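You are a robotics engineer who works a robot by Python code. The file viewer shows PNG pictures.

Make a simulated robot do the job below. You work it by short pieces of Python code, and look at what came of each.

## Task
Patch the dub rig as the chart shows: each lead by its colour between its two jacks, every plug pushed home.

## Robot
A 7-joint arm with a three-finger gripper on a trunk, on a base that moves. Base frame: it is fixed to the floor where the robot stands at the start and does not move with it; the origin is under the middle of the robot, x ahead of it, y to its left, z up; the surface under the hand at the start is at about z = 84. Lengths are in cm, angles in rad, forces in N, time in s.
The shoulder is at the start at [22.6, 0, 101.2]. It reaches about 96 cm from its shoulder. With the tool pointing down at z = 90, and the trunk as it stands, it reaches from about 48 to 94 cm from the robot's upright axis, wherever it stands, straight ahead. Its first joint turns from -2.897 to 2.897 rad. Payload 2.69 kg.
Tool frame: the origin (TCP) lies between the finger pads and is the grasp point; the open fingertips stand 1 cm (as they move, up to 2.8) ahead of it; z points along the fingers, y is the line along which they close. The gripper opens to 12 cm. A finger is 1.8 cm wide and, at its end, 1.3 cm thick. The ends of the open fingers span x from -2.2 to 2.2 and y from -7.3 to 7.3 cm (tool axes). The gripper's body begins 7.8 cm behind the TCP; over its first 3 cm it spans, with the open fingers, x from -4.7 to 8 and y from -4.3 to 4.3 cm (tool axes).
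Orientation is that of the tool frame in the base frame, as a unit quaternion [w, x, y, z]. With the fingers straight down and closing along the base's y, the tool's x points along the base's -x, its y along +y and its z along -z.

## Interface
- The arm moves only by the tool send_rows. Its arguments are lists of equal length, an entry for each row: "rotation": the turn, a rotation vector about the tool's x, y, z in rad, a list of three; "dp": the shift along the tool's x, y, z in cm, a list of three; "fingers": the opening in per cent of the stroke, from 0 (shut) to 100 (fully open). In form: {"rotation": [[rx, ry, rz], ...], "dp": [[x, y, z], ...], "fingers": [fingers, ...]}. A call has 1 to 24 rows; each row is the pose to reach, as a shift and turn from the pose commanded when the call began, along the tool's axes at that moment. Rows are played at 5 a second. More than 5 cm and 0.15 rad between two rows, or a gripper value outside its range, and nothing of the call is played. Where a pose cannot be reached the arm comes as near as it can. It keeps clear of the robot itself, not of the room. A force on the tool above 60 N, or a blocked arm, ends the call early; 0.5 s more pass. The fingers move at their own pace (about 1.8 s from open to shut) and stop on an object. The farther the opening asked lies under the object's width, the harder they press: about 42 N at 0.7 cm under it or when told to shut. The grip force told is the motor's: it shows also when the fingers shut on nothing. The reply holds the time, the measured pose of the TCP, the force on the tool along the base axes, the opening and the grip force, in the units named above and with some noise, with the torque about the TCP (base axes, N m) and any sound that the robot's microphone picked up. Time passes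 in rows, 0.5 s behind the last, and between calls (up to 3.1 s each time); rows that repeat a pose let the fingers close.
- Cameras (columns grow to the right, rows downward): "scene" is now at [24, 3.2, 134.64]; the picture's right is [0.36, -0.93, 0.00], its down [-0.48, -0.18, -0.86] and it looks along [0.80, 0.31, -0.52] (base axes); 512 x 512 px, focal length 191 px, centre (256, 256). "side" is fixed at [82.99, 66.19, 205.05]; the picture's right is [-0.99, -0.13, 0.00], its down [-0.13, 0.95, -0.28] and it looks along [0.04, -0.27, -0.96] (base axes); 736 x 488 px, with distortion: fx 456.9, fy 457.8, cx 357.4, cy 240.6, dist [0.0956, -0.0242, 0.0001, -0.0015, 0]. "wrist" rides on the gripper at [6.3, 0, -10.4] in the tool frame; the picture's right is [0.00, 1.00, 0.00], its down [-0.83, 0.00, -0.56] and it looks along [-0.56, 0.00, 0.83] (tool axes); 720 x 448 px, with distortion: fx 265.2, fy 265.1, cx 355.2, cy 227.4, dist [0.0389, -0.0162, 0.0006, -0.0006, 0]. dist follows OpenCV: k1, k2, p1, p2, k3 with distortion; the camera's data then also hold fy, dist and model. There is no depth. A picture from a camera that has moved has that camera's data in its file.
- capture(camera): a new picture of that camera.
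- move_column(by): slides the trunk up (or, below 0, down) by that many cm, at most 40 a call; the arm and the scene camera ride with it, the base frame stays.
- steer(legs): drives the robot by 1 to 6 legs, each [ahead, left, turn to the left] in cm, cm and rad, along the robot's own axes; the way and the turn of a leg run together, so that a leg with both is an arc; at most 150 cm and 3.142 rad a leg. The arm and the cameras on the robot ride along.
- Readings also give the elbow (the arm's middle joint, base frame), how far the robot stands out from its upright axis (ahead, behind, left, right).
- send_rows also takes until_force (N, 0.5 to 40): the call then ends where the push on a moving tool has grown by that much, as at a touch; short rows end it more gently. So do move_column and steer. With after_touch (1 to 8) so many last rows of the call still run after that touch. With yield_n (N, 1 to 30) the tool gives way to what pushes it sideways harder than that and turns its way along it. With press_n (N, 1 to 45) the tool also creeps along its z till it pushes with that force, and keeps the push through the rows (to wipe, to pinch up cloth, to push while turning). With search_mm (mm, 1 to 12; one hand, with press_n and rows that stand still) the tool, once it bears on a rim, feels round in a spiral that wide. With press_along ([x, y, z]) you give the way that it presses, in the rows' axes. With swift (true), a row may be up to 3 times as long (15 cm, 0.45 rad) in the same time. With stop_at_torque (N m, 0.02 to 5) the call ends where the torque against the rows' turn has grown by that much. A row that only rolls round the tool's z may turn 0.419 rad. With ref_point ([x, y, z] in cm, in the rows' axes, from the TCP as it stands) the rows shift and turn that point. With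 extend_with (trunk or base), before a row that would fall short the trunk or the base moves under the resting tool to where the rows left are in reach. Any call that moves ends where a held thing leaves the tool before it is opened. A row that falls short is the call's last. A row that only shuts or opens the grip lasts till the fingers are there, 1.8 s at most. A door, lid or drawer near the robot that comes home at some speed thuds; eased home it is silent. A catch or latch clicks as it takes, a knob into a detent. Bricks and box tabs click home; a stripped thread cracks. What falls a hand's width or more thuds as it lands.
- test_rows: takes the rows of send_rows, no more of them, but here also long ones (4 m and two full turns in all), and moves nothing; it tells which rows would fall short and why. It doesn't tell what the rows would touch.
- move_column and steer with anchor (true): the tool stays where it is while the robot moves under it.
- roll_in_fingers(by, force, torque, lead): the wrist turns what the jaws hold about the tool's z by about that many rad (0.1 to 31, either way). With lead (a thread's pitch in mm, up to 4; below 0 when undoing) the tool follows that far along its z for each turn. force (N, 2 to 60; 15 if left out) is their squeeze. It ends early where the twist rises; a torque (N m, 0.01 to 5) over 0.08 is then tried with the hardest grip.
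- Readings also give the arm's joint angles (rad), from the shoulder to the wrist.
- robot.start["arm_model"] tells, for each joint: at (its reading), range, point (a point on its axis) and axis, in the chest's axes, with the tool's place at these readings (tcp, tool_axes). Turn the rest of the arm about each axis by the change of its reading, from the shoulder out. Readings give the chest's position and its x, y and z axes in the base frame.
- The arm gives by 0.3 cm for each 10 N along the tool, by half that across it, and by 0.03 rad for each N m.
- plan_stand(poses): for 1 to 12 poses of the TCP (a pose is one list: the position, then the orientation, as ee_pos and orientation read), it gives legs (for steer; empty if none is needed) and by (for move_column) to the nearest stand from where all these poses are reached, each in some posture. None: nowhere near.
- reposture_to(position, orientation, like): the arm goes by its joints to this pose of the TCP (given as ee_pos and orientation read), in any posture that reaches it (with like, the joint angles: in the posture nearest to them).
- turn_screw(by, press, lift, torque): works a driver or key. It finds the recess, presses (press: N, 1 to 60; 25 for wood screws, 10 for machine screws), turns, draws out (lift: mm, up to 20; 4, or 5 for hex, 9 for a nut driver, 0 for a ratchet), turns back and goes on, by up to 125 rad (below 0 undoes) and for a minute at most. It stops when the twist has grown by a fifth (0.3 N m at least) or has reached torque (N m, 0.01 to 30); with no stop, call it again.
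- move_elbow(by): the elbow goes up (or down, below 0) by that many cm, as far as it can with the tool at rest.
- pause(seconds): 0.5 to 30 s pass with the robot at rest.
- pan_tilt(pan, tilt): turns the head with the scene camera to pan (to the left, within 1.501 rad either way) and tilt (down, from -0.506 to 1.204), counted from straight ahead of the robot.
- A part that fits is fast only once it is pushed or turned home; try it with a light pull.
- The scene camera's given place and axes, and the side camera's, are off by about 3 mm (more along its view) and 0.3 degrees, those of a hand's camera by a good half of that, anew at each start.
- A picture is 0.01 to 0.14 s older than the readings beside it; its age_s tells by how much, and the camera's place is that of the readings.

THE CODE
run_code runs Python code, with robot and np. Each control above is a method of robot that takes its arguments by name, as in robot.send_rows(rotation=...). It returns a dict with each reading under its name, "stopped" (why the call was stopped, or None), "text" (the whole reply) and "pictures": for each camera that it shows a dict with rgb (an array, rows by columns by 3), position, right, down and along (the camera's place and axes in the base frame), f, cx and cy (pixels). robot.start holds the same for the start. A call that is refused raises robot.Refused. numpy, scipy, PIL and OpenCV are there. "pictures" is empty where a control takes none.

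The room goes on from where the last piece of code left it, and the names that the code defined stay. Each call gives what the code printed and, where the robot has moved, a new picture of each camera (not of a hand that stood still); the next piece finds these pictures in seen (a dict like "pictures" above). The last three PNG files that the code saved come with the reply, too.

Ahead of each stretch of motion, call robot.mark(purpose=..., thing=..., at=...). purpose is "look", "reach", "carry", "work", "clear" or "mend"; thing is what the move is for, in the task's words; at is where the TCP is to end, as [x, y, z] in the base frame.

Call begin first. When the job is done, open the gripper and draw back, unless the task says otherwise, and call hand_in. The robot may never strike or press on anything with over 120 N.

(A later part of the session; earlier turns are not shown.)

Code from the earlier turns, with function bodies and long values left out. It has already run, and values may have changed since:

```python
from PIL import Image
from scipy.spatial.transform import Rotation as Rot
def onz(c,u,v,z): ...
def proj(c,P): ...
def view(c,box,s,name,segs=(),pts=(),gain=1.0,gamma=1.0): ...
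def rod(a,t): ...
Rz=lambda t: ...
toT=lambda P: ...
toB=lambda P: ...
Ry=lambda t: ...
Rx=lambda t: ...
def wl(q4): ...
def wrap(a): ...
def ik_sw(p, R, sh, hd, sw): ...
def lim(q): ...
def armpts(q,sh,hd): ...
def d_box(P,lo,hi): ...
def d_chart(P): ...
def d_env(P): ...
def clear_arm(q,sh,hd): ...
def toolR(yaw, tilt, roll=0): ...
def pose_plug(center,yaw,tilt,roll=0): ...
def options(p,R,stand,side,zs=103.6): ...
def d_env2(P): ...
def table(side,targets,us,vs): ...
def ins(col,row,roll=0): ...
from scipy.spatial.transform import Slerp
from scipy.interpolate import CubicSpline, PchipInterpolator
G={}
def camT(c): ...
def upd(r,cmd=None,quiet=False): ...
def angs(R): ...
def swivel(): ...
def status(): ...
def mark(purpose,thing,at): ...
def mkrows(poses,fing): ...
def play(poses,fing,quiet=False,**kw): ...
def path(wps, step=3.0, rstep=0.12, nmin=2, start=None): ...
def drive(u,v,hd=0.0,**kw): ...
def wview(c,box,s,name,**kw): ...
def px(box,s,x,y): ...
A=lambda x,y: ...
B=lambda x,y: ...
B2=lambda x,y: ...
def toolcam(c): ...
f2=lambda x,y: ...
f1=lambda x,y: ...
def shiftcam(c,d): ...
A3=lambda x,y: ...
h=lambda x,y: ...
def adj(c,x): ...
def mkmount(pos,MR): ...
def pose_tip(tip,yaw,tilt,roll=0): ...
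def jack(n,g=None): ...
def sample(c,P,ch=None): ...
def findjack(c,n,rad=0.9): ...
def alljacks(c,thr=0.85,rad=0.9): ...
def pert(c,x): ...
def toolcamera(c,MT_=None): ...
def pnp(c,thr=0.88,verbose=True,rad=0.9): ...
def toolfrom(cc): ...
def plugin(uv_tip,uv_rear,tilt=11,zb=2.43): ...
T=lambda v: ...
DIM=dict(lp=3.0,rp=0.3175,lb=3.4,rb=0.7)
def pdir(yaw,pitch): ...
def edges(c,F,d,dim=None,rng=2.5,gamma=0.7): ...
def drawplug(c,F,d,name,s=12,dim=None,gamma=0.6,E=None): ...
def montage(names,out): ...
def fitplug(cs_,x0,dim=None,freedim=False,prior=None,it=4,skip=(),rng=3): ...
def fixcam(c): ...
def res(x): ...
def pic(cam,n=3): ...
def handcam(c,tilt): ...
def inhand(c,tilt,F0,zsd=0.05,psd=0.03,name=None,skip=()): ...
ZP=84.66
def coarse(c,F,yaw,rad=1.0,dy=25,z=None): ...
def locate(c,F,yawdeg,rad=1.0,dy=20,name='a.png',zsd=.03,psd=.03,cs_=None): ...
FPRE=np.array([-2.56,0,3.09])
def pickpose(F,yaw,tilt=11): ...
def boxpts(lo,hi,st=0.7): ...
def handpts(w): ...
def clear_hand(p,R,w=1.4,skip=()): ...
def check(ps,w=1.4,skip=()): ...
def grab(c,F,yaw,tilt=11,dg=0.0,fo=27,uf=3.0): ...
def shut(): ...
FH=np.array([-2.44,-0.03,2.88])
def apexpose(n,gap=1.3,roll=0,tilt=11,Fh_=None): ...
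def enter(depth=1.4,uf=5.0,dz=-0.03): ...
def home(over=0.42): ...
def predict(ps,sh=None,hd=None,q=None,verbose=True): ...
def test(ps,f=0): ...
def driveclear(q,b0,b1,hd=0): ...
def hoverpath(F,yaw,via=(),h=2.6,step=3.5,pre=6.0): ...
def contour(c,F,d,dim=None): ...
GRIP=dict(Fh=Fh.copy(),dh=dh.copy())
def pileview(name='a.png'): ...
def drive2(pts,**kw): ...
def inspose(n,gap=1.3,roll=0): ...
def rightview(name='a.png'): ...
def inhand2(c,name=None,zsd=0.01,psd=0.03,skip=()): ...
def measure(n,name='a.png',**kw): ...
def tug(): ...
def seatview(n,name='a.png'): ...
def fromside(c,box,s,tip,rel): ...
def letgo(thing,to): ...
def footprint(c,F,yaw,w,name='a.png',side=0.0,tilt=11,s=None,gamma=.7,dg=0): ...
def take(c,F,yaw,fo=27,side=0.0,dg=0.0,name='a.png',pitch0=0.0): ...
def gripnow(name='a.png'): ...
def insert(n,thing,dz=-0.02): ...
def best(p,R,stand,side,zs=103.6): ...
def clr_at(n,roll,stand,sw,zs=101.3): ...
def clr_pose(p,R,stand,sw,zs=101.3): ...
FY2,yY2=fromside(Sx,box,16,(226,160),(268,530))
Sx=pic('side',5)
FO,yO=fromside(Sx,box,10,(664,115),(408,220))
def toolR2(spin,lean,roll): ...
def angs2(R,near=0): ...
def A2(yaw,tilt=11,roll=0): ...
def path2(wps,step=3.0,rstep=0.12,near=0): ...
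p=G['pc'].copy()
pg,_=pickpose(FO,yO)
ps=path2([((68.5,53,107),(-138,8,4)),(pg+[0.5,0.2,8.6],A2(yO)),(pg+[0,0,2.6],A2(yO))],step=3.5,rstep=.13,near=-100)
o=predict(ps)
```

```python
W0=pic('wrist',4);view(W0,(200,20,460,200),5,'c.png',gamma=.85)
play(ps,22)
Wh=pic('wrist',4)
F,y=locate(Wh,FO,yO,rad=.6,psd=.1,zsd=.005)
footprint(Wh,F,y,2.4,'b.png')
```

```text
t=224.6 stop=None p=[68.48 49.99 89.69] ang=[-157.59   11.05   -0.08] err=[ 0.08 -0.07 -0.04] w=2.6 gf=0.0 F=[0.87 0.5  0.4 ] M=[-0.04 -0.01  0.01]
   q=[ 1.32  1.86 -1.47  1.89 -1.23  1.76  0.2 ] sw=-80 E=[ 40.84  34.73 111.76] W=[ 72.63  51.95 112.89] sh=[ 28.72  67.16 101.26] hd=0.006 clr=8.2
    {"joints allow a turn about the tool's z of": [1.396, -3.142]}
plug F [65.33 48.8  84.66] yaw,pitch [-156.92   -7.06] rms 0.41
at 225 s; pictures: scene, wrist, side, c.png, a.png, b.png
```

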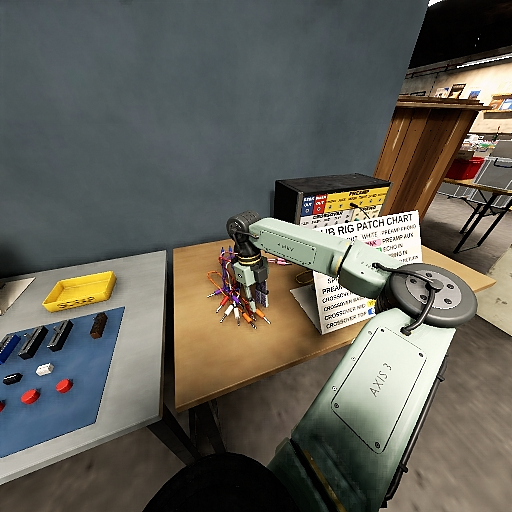

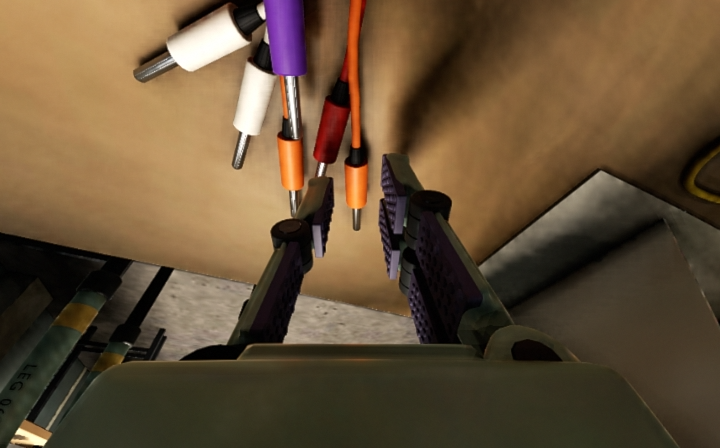

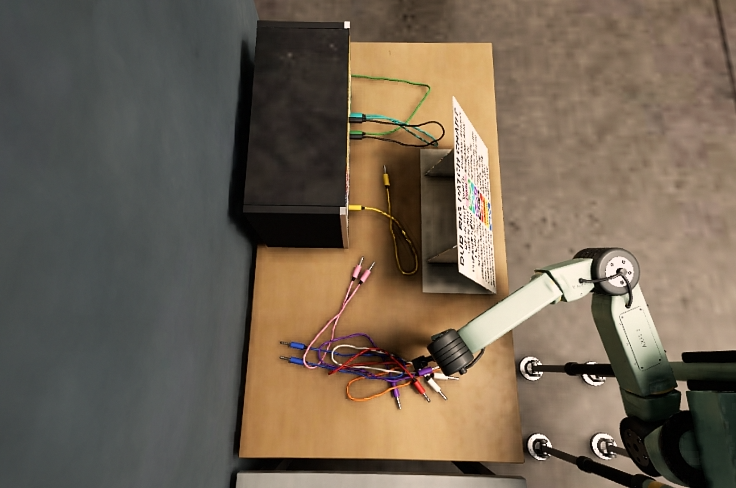

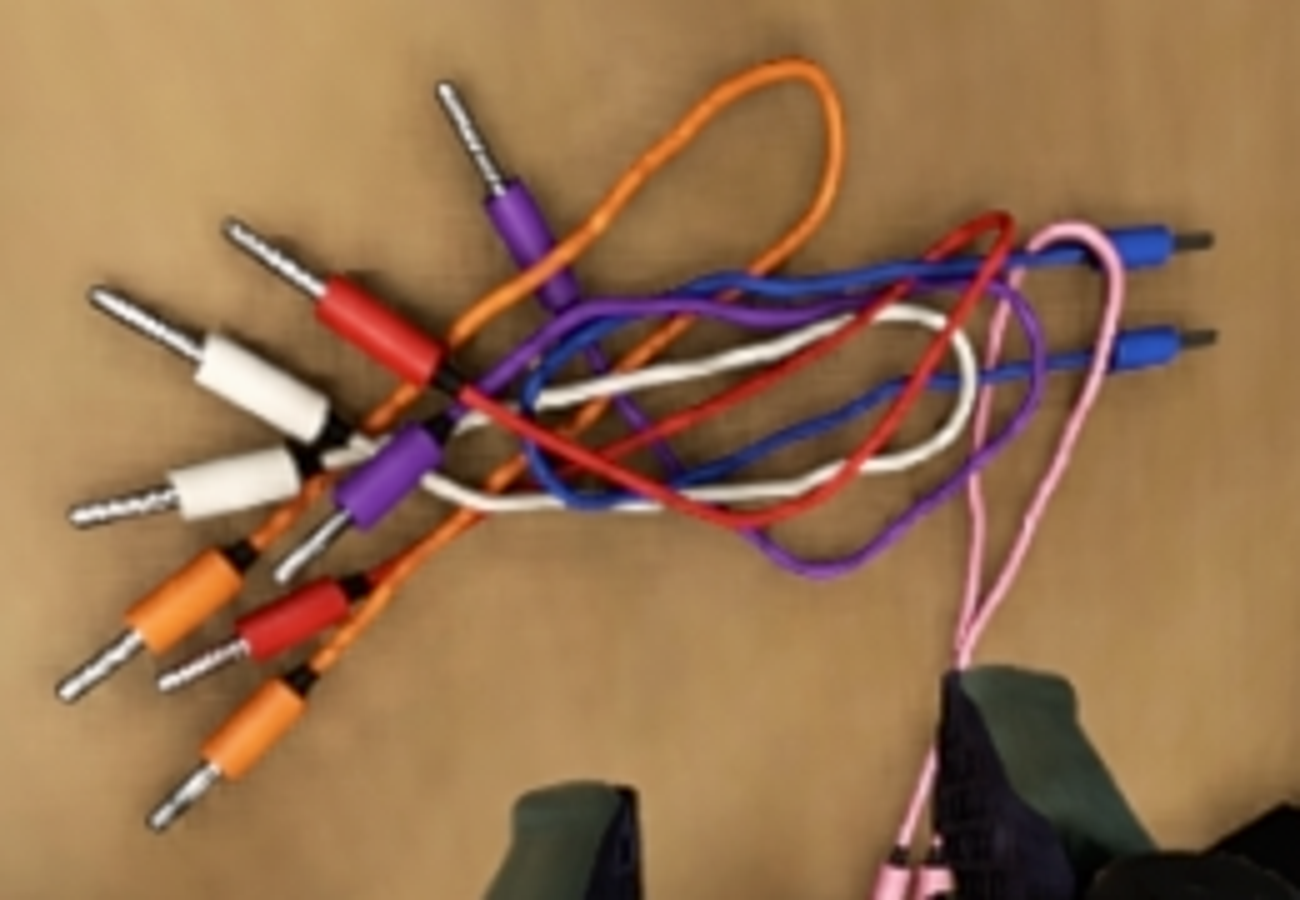

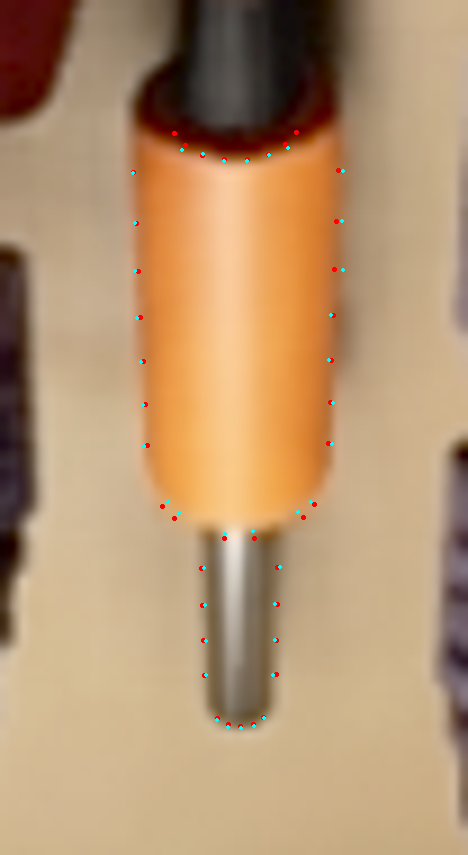

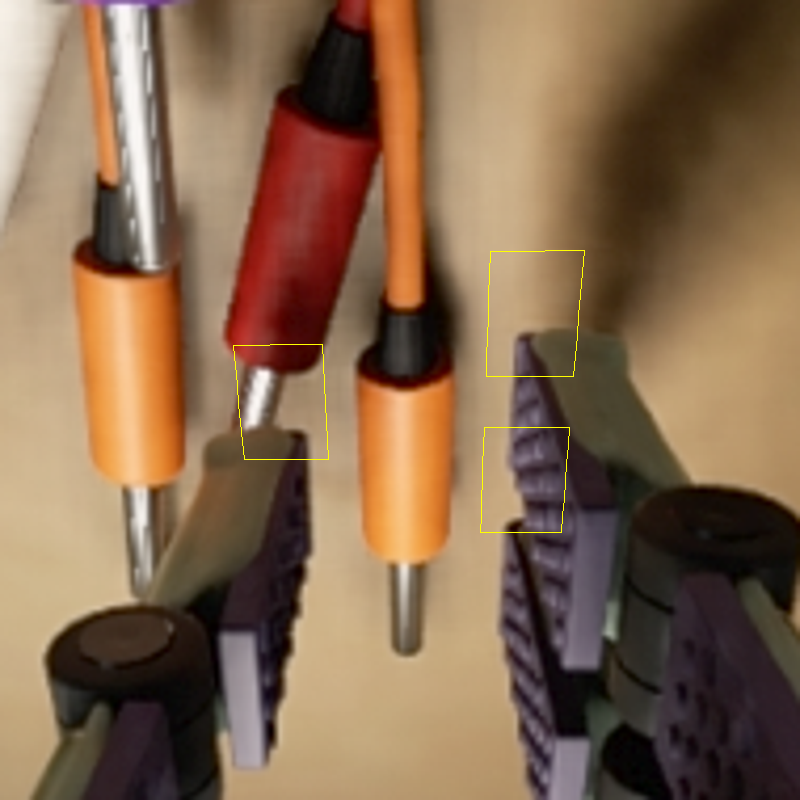

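```python
FR,yR=fromside(Sx,(400,330,480,410),10,(585,278),(300,292));print(FR,yR)
d=pdir(np.radians(y),0);Rg=toolR(np.radians(y),0)
def rel(P): return np.round([-(P-F)@d,-(P-F)@Rg[:,1]],2)
FRc=FR+(F-FO)
dR=pdir(np.radians(yR),0);nR=np.cross([0,0,1],dR)
print('red F',rel(FRc),'tip',rel(FRc+3*dR),'rear',rel(FRc-3.5*dR),'corners',rel(FRc+.7*nR),rel(FRc-.7*nR))
for uv,z in [((325,163),ZP),((335,158),ZP),((322,178),ZP)]: print(rel(onz(Wh,*uv,z)))
pg,Rg11=pickpose(F,y);print('single finger',[rel(pg+Rg11@np.array([x,-yy,2.55])) for x in(-.9,.9) for yy in (1.1,2.4)])
segs=[(FRc+3*dR,FRc-3.5*dR,(0,255,0)),(FRc+.7*nR,FRc-.7*nR,(0,255,0))]
view(Wh,(280,70,420,250),5,'a.png',segs,gamma=.7)
```

```text
[67.99 52.03 84.66] -175.94729206591785
red F [3.49 1.94] tip [0.66 2.91] rear [6.8  0.79] corners [3.27 1.27] [3.72 2.6 ]
[3.17 1.89]
[3.51 1.25]
[2.07 2.18]
single finger [array([1.73, 1.1 ]), array([1.73, 2.4 ]), array([3.5, 1.1]), array([3.5, 2.4])]
at 225 s; pictures: a.png
```

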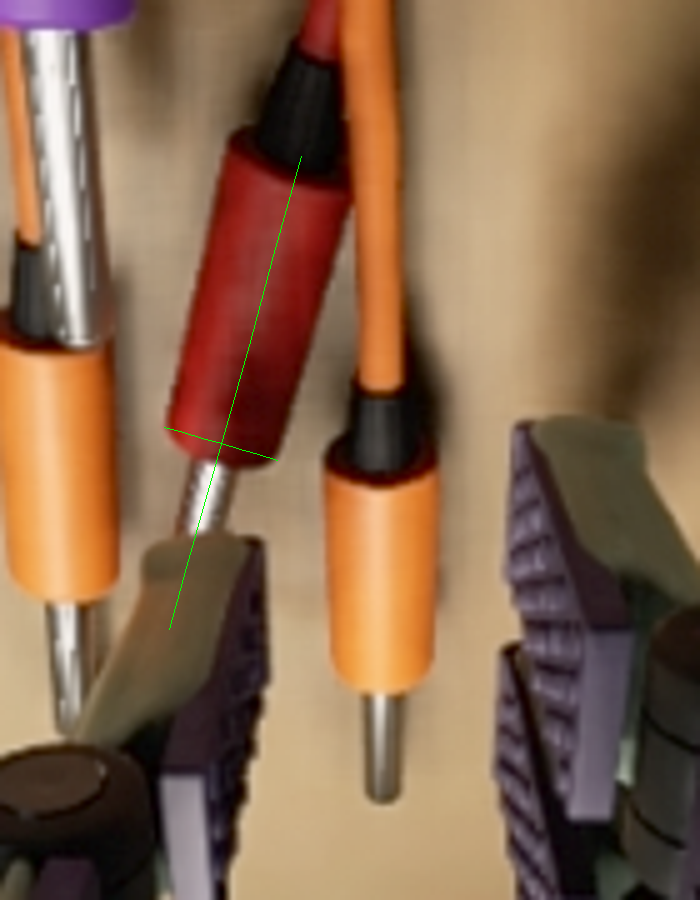

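```python
def grab2(c,F,yaw,fwd=2.0,side=0.0,dg=0.06,fo=20.5,uf=3.0,tilt=11,lat=0.0):
    pt,Rt=toolfrom(c);pg,Rg=pickpose(F,yaw,tilt);dd=pdir(np.radians(yaw),0);pg=pg-dg*dd+side*Rg[:,1];d=pg-pt
    p=G['pc'].copy();Rn=Rg@Rt.T@G['Rc'];e=p+d;H=-d[2];print('delta',d)
    off=fwd*dd+lat*Rg[:,1];sl=Slerp([0,1],Rot.from_matrix([G['Rc'],Rn]))
    ps=[(p+(np.r_[d[:2],0]+off)*t+[0,0,-dz],sl(min(1,t*1.5)).as_matrix()) for t,dz in [(.2,.05),(.45,.15),(.7,.3),(.9,.55),(1,.9)]]
    ps+=[(e+off+[0,0,z],Rn) for z in np.arange(H-1.3,0.45,-0.4)]+[(e+off+[0,0,0.32],Rn)]
    ps+=[(e+off*t+[0,0,z],Rn) for t,z in [(.9,.22),(.7,.18),(.48,.18),(.26,.18),(.08,.16),(0,.1),(0,0),(0,-.1),(0,-.2),(0,-.3),(0,-.38)]]
    r=play(ps,fo,until_force=uf,quiet=True);print('touch' if r['stopped'] else 'NO TOUCH',G['p'],G['F'],'rest',G['p']-(e+(G['p0']-p)) if 'p0' in G else '')
    return bool(r['stopped']) and abs(G['p'][2]-87.12)<0.3 and np.linalg.norm((G['p']-e)[:2])<0.4
ok=grab2(Wh,F,y,fwd=2.0,side=0.35)
print(ok)
Wl=pic('wrist',4)
x,sd,E,rms=fitplug([Wl,Wh],[*F,np.radians(y),np.radians(-5)],prior=lambda t:[(t[2]-ZP)/.1,t[4]/.2],rng=2,skip=('bs',))
print(x[:3],np.degrees(x[3:5]),sd,rms)
drawplug(Wl,x[:3],pdir(*x[3:5]),'a.png',E=E[0])
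```

```text
delta [ 0.04 -0.31 -2.51]
touch [68.53 49.85 87.21] [0.32 0.16 0.4 ] rest 
True
[65.   48.65 84.23] [-156.66   -5.41] [0.06 0.02 0.07 0.   0.01] 0.316711834823874
at 229 s; pictures: scene, wrist, side, a.png
```

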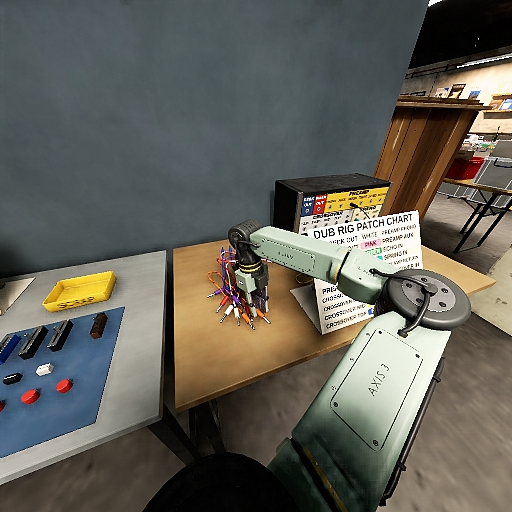

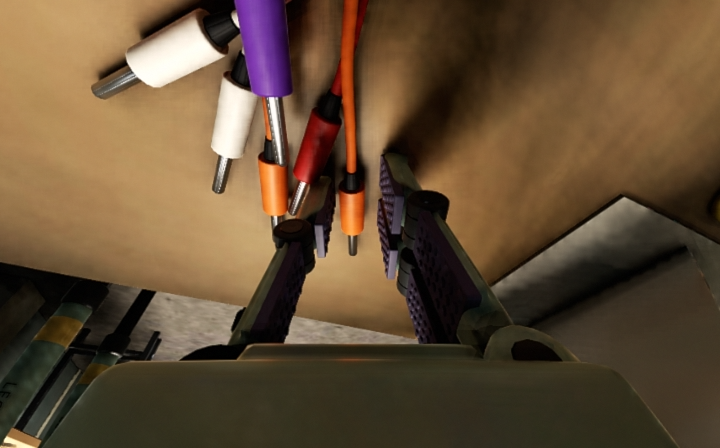

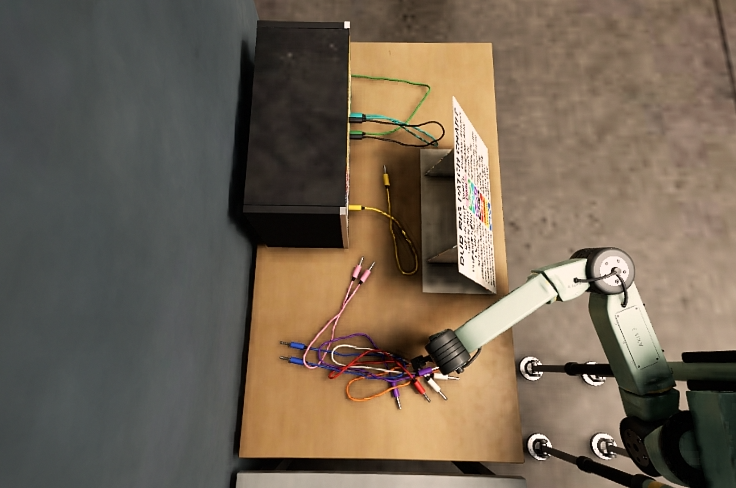

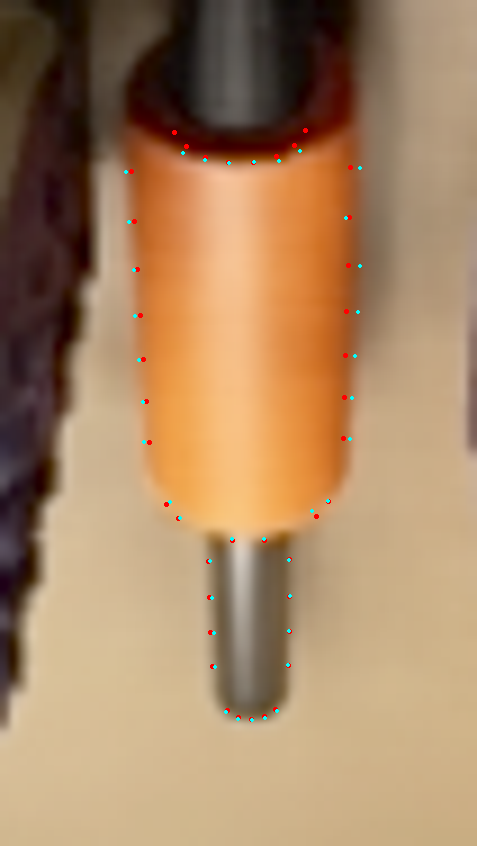

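```python
ok=gripnow();print(ok,GRIP)
```

```text
t=230.0 stop=None p=[68.46 49.85 87.22] ang=[-157.13   11.16   -0.01] err=[-0.07  0.01  0.14] w=1.44 gf=41.9 F=[0.95 0.39 3.7 ] M=[-0.02  0.06  0.03]
   q=[ 1.32  1.83 -1.51  1.91 -1.28  1.73  0.19] sw=-80 E=[ 40.93  34.4  110.54] W=[ 72.68  51.73 110.29] sh=[ 28.71  67.16 101.26] hd=0.006 clr=7.3
    {"joints allow a turn about the tool's z of": [1.92, -3.142]}
in hand: F [-2.45 -0.07  2.88] yaw,pitch [ 1.19 -3.94] dz -0.0 rms 0.18
True {'Fh': array([-2.45, -0.07,  2.88]), 'dh': array([-0.97,  0.02,  0.26])}
at 230 s; pictures: scene, wrist, side, a.png
```

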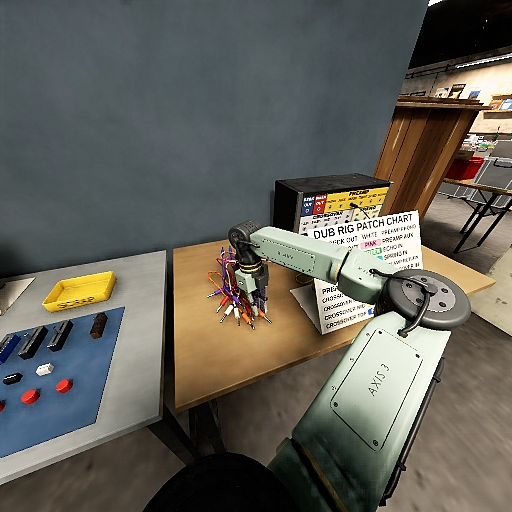

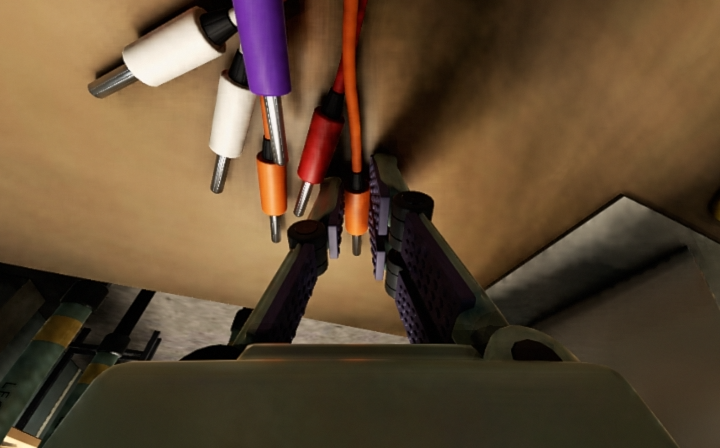

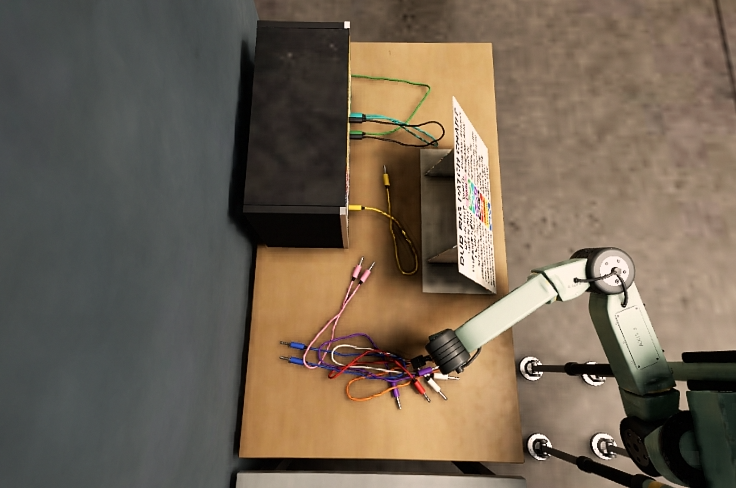

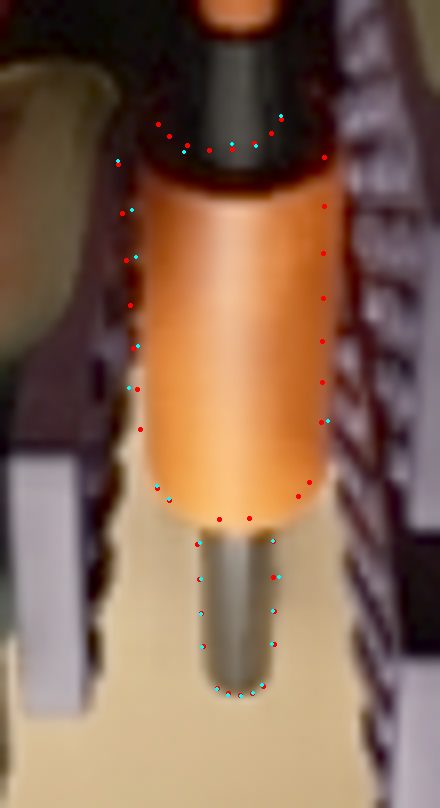

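```python
G['colour']=False
x,sd,E,rms=fitplug([Wl,Wh],[*F,np.radians(y),np.radians(-2)],prior=lambda t:[(t[2]-ZP)/.1,t[4]/.2],rng=3)
print(x[:3],np.degrees(x[3:5]),sd,rms)
Fh,dh=inhand(G['Wg'],11,np.array([-2.7,0,2.93]),zsd=0.01,psd=.1,name='a.png')
Fh2,dh2=inhand(G['Wg'],11,np.array([-2.7,0,2.93]),zsd=0.1,psd=.1,name='b.png')
G['colour']=True
print(FH,FPRE,DIM)
```

```text
[65.41 48.82 84.62] [-156.76   -4.75] [0.04 0.02 0.05 0.   0.  ] 0.4479026212731964
in hand: F [-2.54 -0.02  2.9 ] yaw,pitch [-0.42 -5.38] dz 0.0 rms 0.39
in hand: F [-2.39 -0.02  2.69] yaw,pitch [-0.4  -6.07] dz 0.18 rms 0.34
[-2.44 -0.03  2.88] [-2.56  0.    3.09] {'lp': 2.97, 'rp': 0.31, 'lb': 3.46, 'rb': 0.695, 'rr': 0.43}
at 230 s; pictures: a.png, b.png
```

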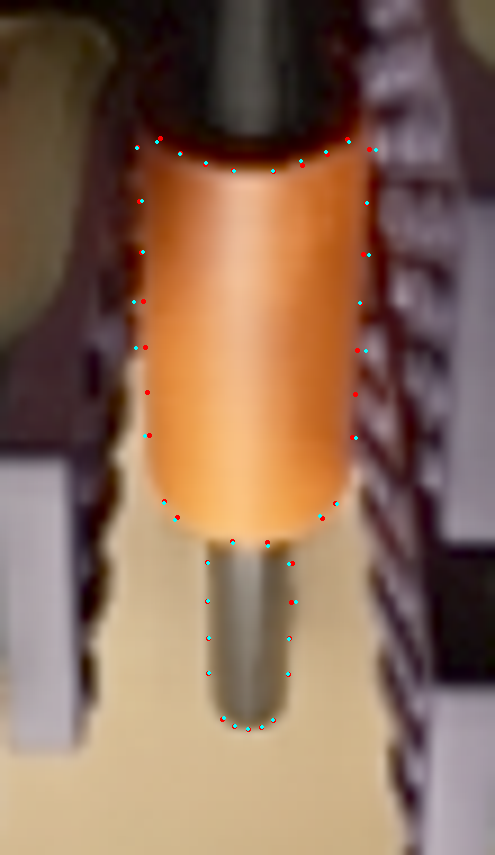

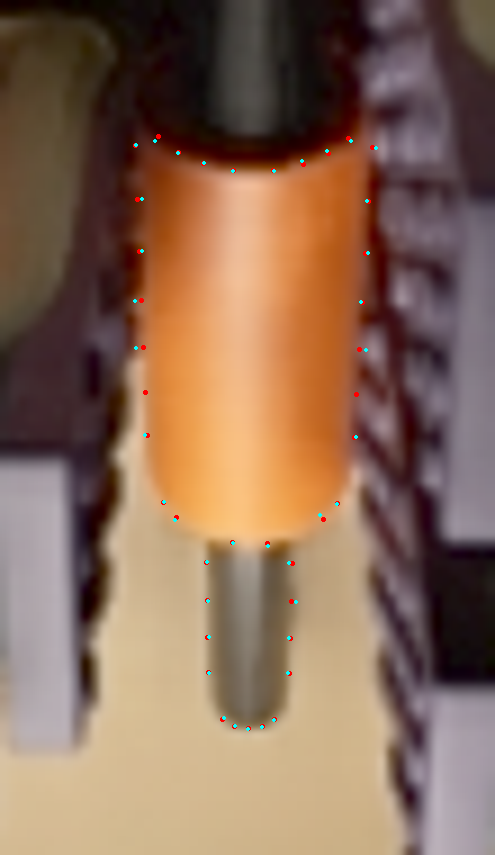

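```python
GRIP.update(Fh=Fh,dh=dh)
ps=path2([((66.5,48.5,90.5),(-154,-9,4)),((61.5,45,100),(-125,4,4)),((61,44,114),(-80,30,3)),((64,44.5,131),(-35,60,3))],step=3.0,rstep=.13,near=-150)
check(ps);o=predict(ps);test(ps,0)
```

```text
n 22 {'wrist-chart': 14.6}
pred q_end [ 1.61  1.79 -0.41  1.84 -1.44  1.64 -2.13] sw [-80, -84, -93, -102, -111, -120, -129, -134] -134 min clr 7.5 min lim 0.14
every row is in reach
at 230 s; pictures: scene, wrist, side
```

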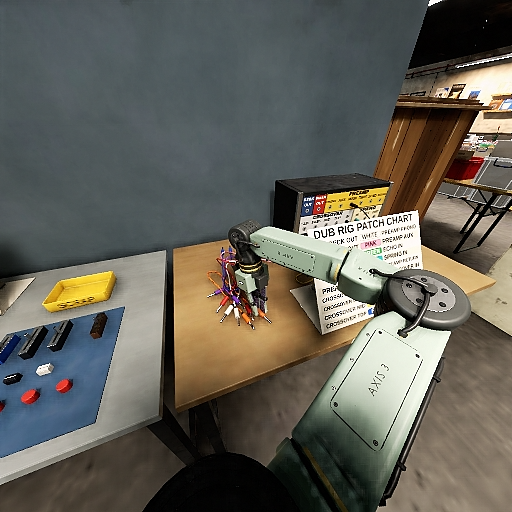

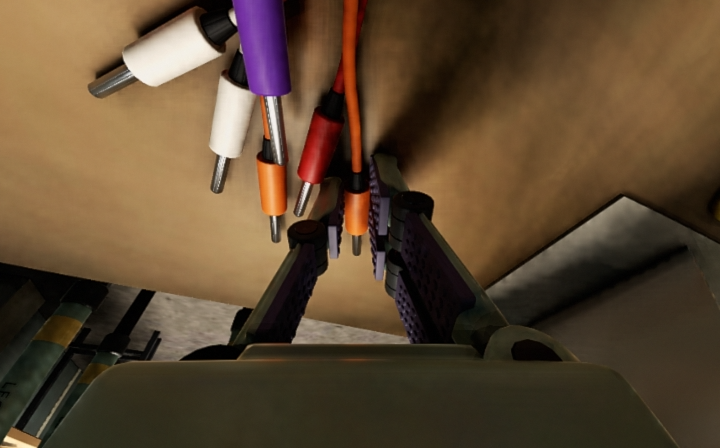

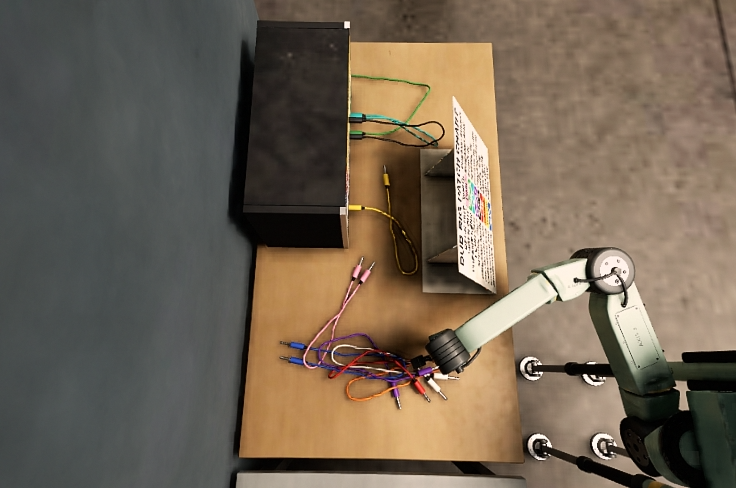

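```python
mark('carry','orange lead, first plug to AMPS BASS',inspose('b3',1.7,0)[0])
play(ps,0)
Sc=pic('scene',3);view(Sc,(150,150,330,350),5,'a.png',gamma=.9)
pileview('b.png')
```

```text
t=234.8 stop=None p=[ 63.95  44.26 130.86] ang=[-18.84  55.65 -26.9 ] err=[-0.05 -0.24 -0.14] w=1.44 gf=41.7 F=[-0.06  0.31  0.8 ] M=[-0.03  0.   -0.02]
   q=[ 1.7   1.82 -0.46  1.83 -1.36  1.55 -2.15] sw=-127 E=[ 26.26  33.21 113.35] W=[ 43.71  44.89 142.8 ] sh=[ 28.74  67.24 101.34] hd=0.006 clr=21.8
    {"joints allow a turn about the tool's z of": [2.269, -0.873]}
at 237 s; pictures: scene, wrist, side, a.png, b.png
```

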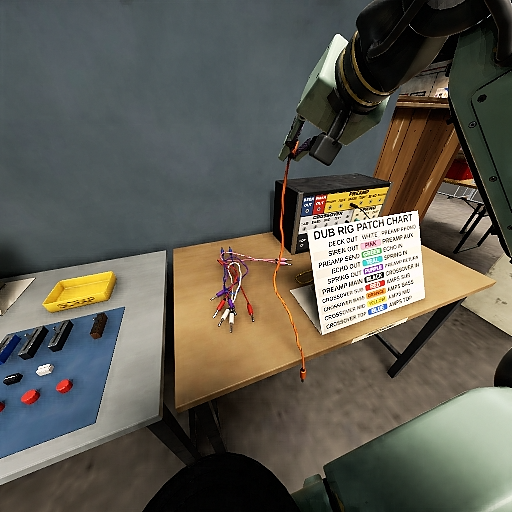

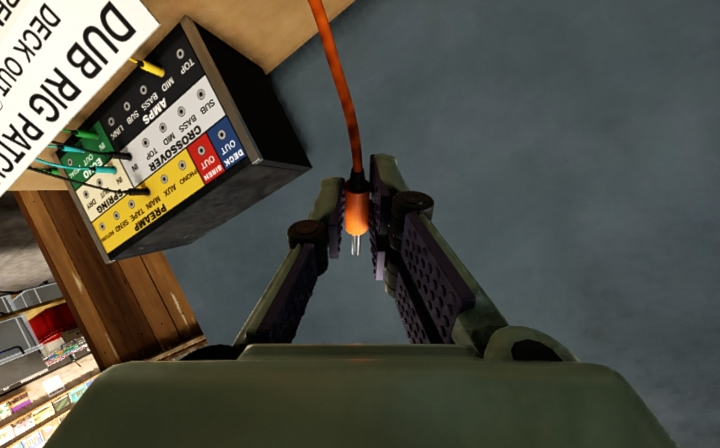

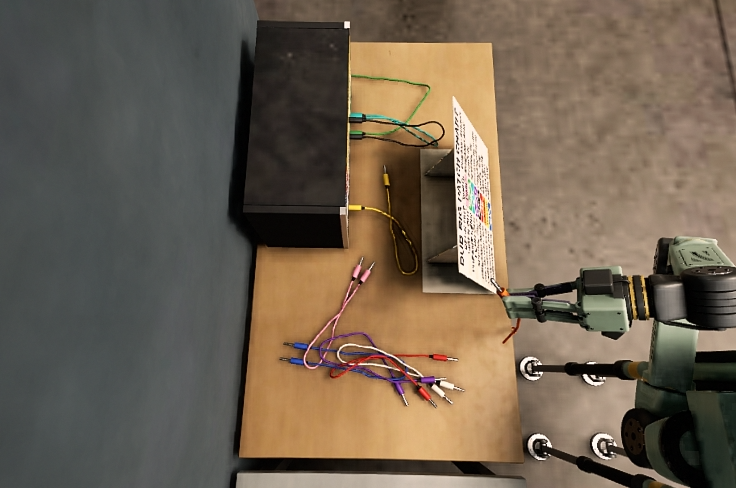

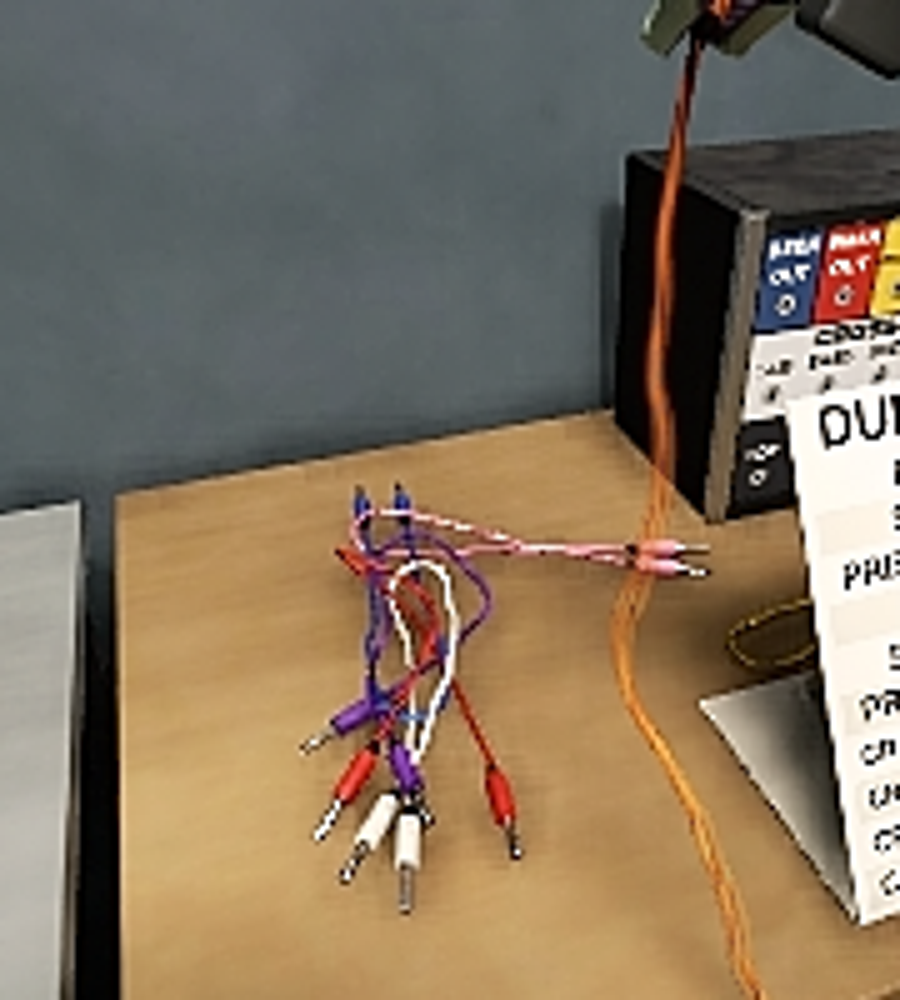

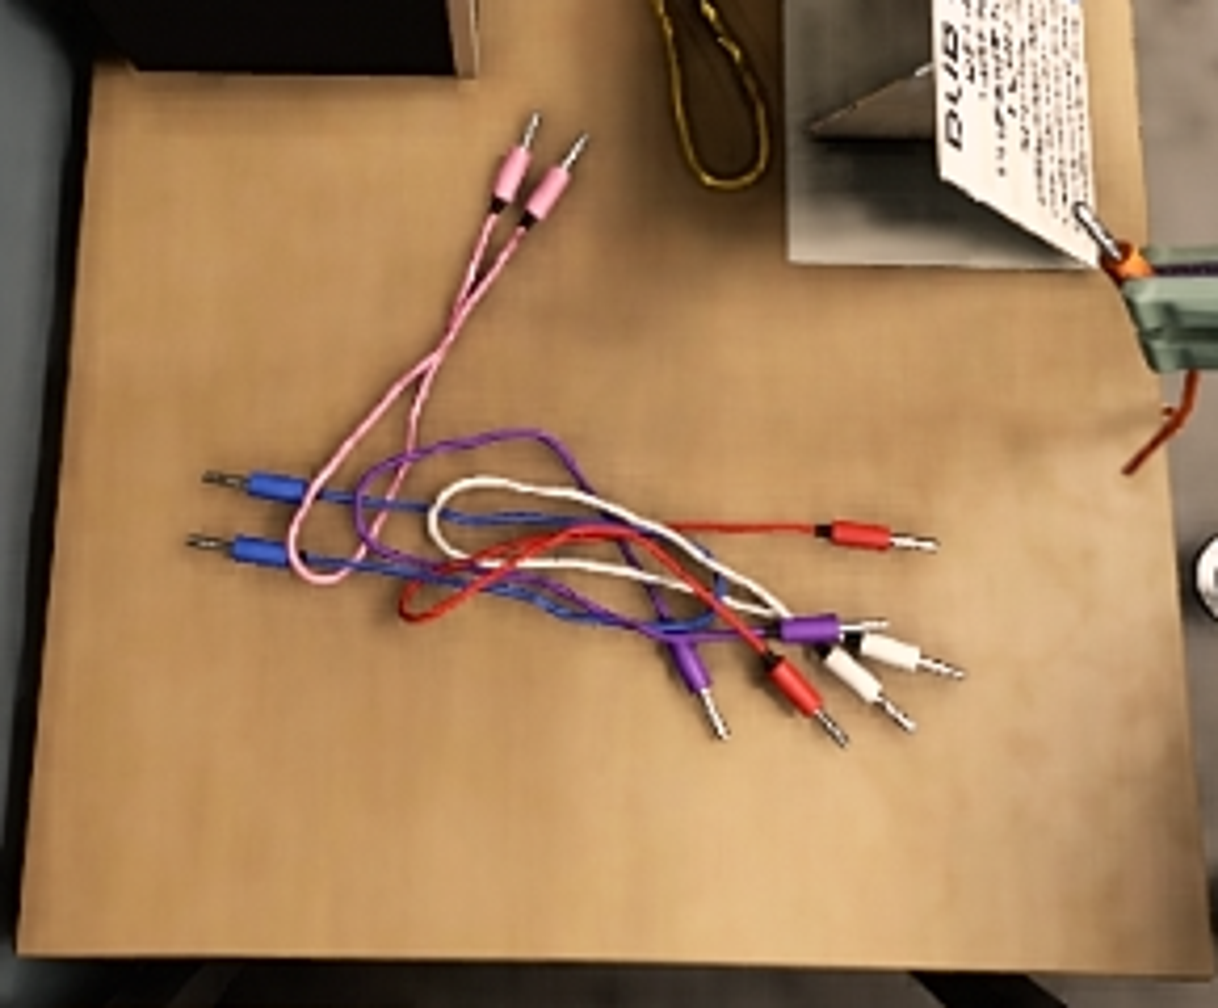

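```python
ps=path([((63,46,143),(-17,78,-14)),((65,49,154),(-16,98,-4)),((73,54,163.5),(-15,113,0))],step=2.6,rstep=.12)
o=predict(ps);test(ps,0)
for stand in [(11,-14,0),(13,-16,0),(14,-18,0)]:
    print(stand,'Y2',[clr_pose(*pickpose(FY2,yY2),stand,-sw) for sw in (75,90)],'b3',[clr_at('b3',-8,stand,-sw) for sw in (75,90)],'m3',[clr_at('m3',-6,stand,-sw) for sw in (75,90)])
```

```text
pred q_end [ 1.08  2.14 -0.45  1.46 -2.44  1.2  -2.48] sw [-127, -126, -123, -118, -112, -109, -114, -118] -120 min clr 21.8 min lim 0.02
every row is in reach
(11, -14, 0) Y2 [(10.2, 0.2, 0.29, 0.37), (9.3, 1.8, 0.15, 0.37)] b3 [(13.4, 2.3, 0.26), (12.1, 2.8, 0.45)] m3 [(13.2, 4.9, 0.16), (11.5, 3.4, 0.34)]
(13, -16, 0) Y2 [(10.6, 1.6, 0.29, 0.34), (9.8, 3.0, 0.14, 0.34)] b3 [(13.7, 3.5, 0.25), (12.6, 3.9, 0.45)] m3 [(13.6, 5.8, 0.16), (12.0, 4.6, 0.34)]
(14, -18, 0) Y2 [(11.1, 2.4, 0.29, 0.3), (10.4, 3.8, 0.14, 0.29)] b3 [(14.2, 4.1, 0.25), (13.2, 4.6, 0.45)] m3 [(14.0, 6.4, 0.16), (12.5, 5.3, 0.34)]
at 237 s; pictures: scene, wrist, side
```

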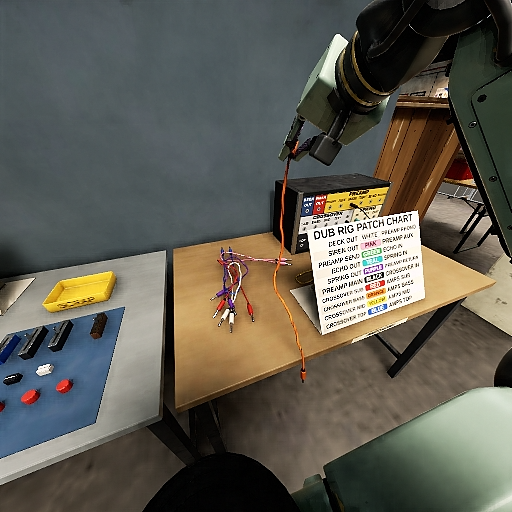

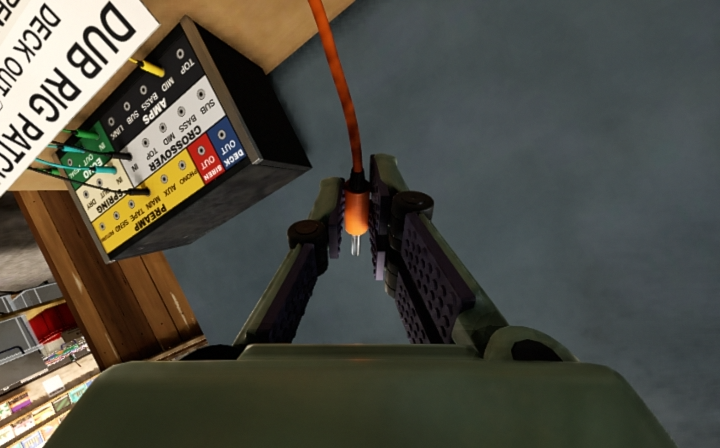

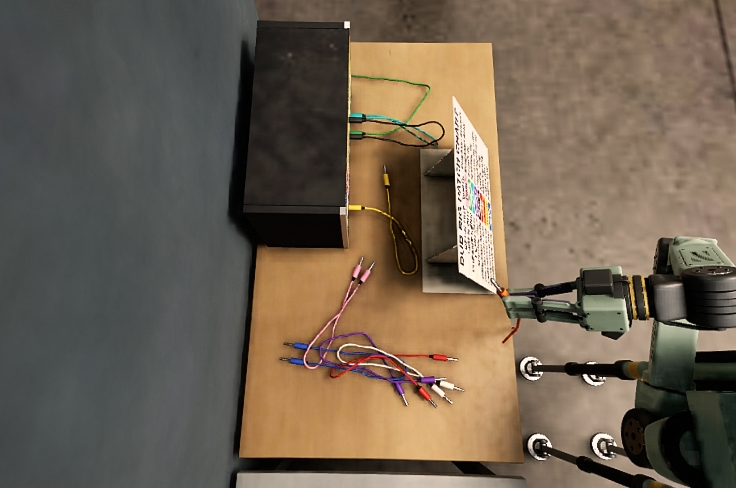

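```python
ps=path([((62.5,45,143),(-17,78,-14)),((64.5,47,154),(-16,98,-4)),((73,52,163.5),(-15,113,0))],step=2.6,rstep=.12)
play(ps,0)
Sc=pic('scene',1);Sx=pic('side',1)
view(Sc,(150,0,400,330),3,'a.png',gamma=.9)
view(Sx,(380,240,600,420),5,'b.png')
```

```text
t=241.0 stop=None p=[ 72.97  51.76 163.54] ang=[-15.09 112.81  -0.01] err=[-0.03 -0.24  0.04] w=1.44 gf=41.8 F=[-0.09  0.92 -0.9 ] M=[ 0.01  0.02 -0.04]
   q=[ 1.09  2.12 -0.43  1.43 -2.41  1.18 -2.52] sw=-124 E=[ 43.45  42.21 122.76] W=[ 51.97  57.45 154.44] sh=[ 28.66  67.21 101.2 ] hd=0.006 clr=21.8
    {"joints allow a turn about the tool's z of": [5.934, -0.175]}
at 242 s; pictures: scene, wrist, side, a.png, b.png
```

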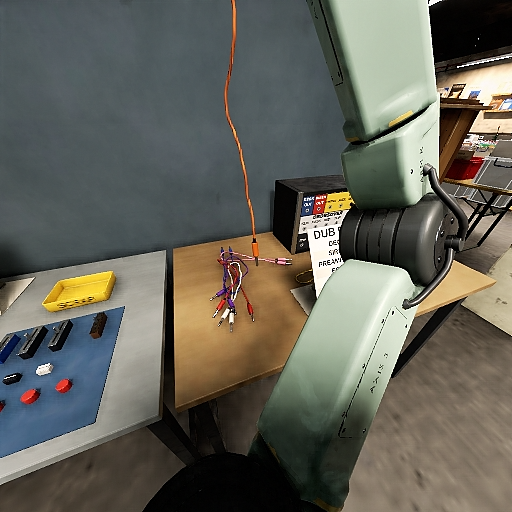

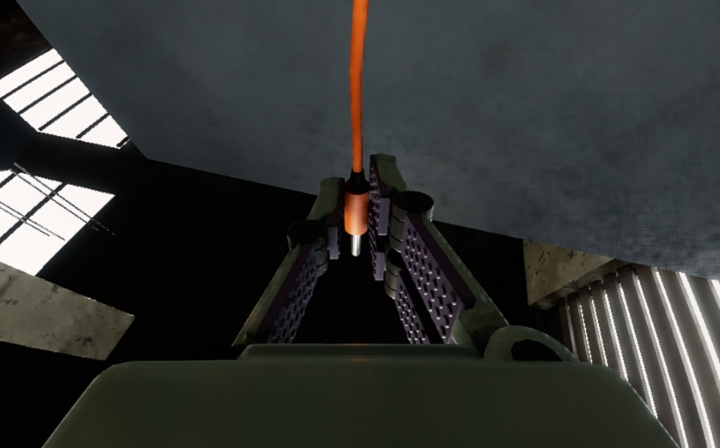

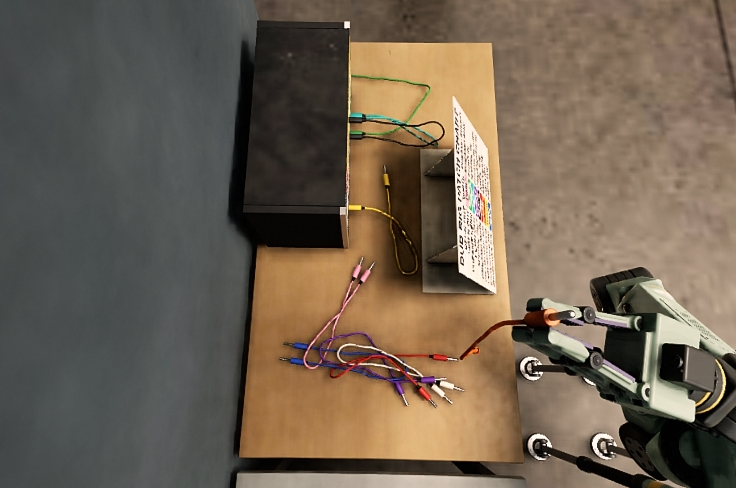

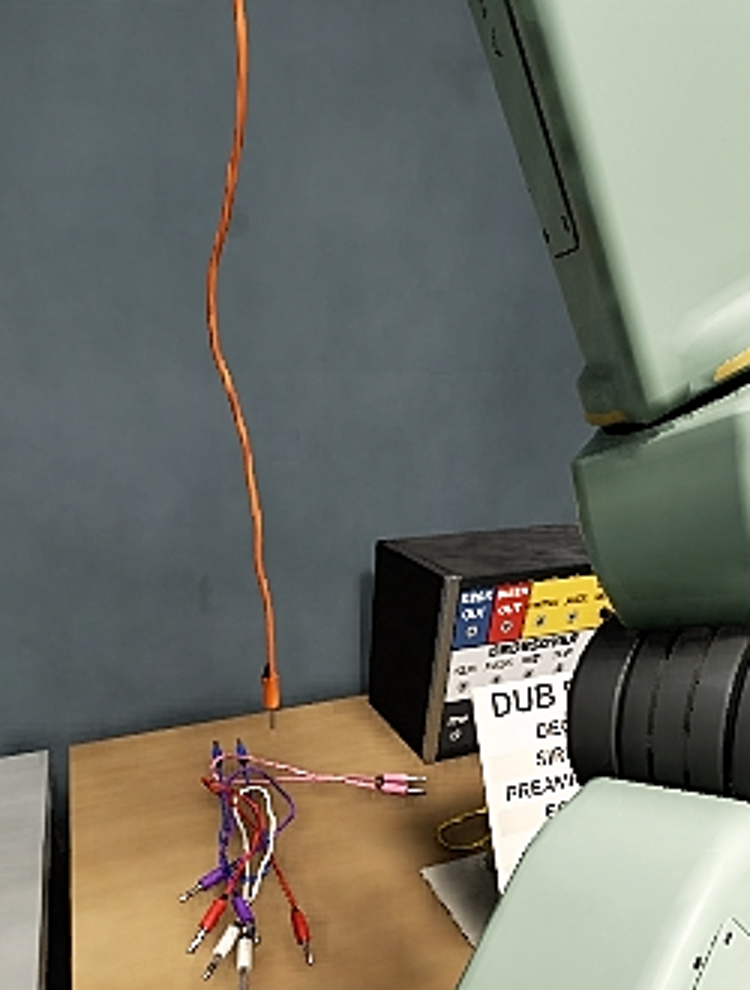

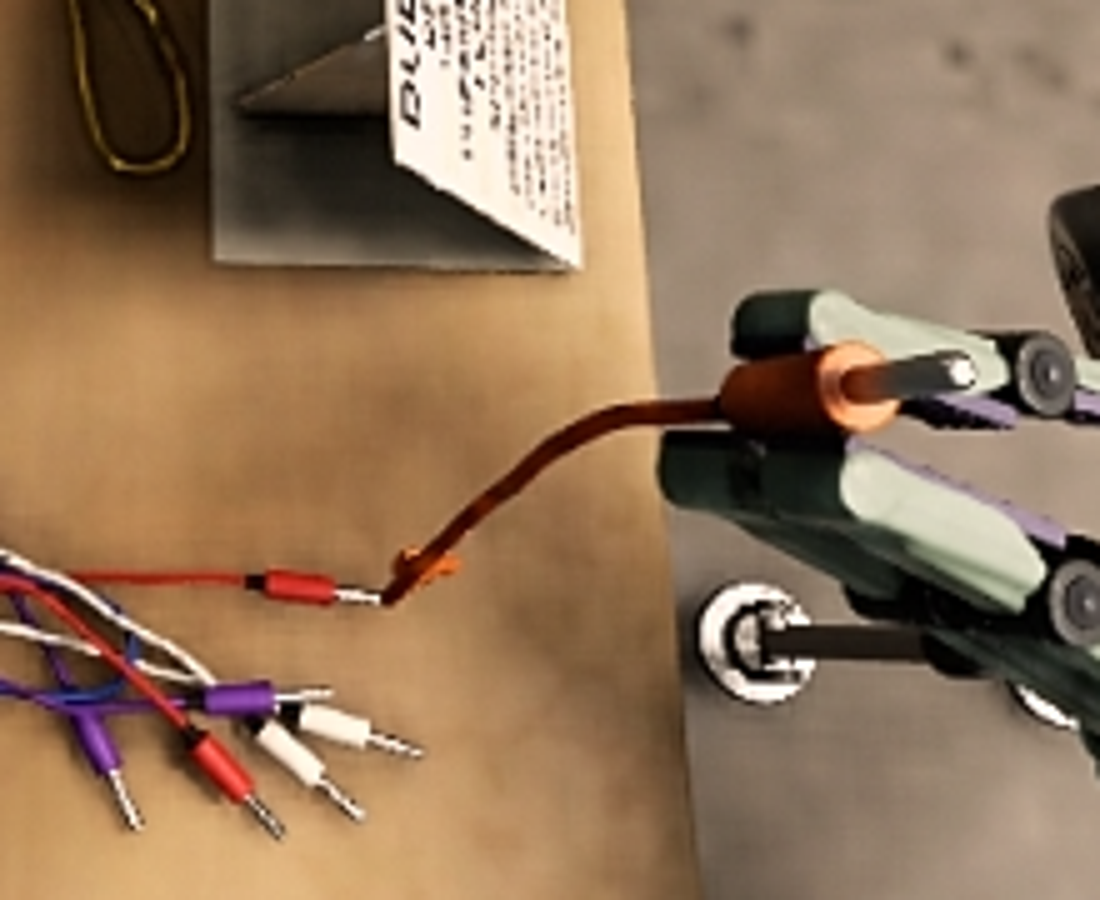

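```python
ims=[]
for k in range(8):
    c=pic('side',1);ims.append(np.array(Image.fromarray(c['rgb']).crop((400,290,560,400)).resize((480,330),Image.BICUBIC)))
Image.fromarray(np.vstack([np.hstack(ims[i:i+2]) for i in range(0,8,2)])).save('a.png')
for uu in (64,70,76,82): print(uu,(proj(c,np.array([uu,52,104.]))-[400,290])*3)
```

```text
64 [244.11 200.49]
70 [158.55 198.22]
76 [ 73.58 196.18]
82 [-10.98 194.38]
at 246 s; pictures: a.png
```

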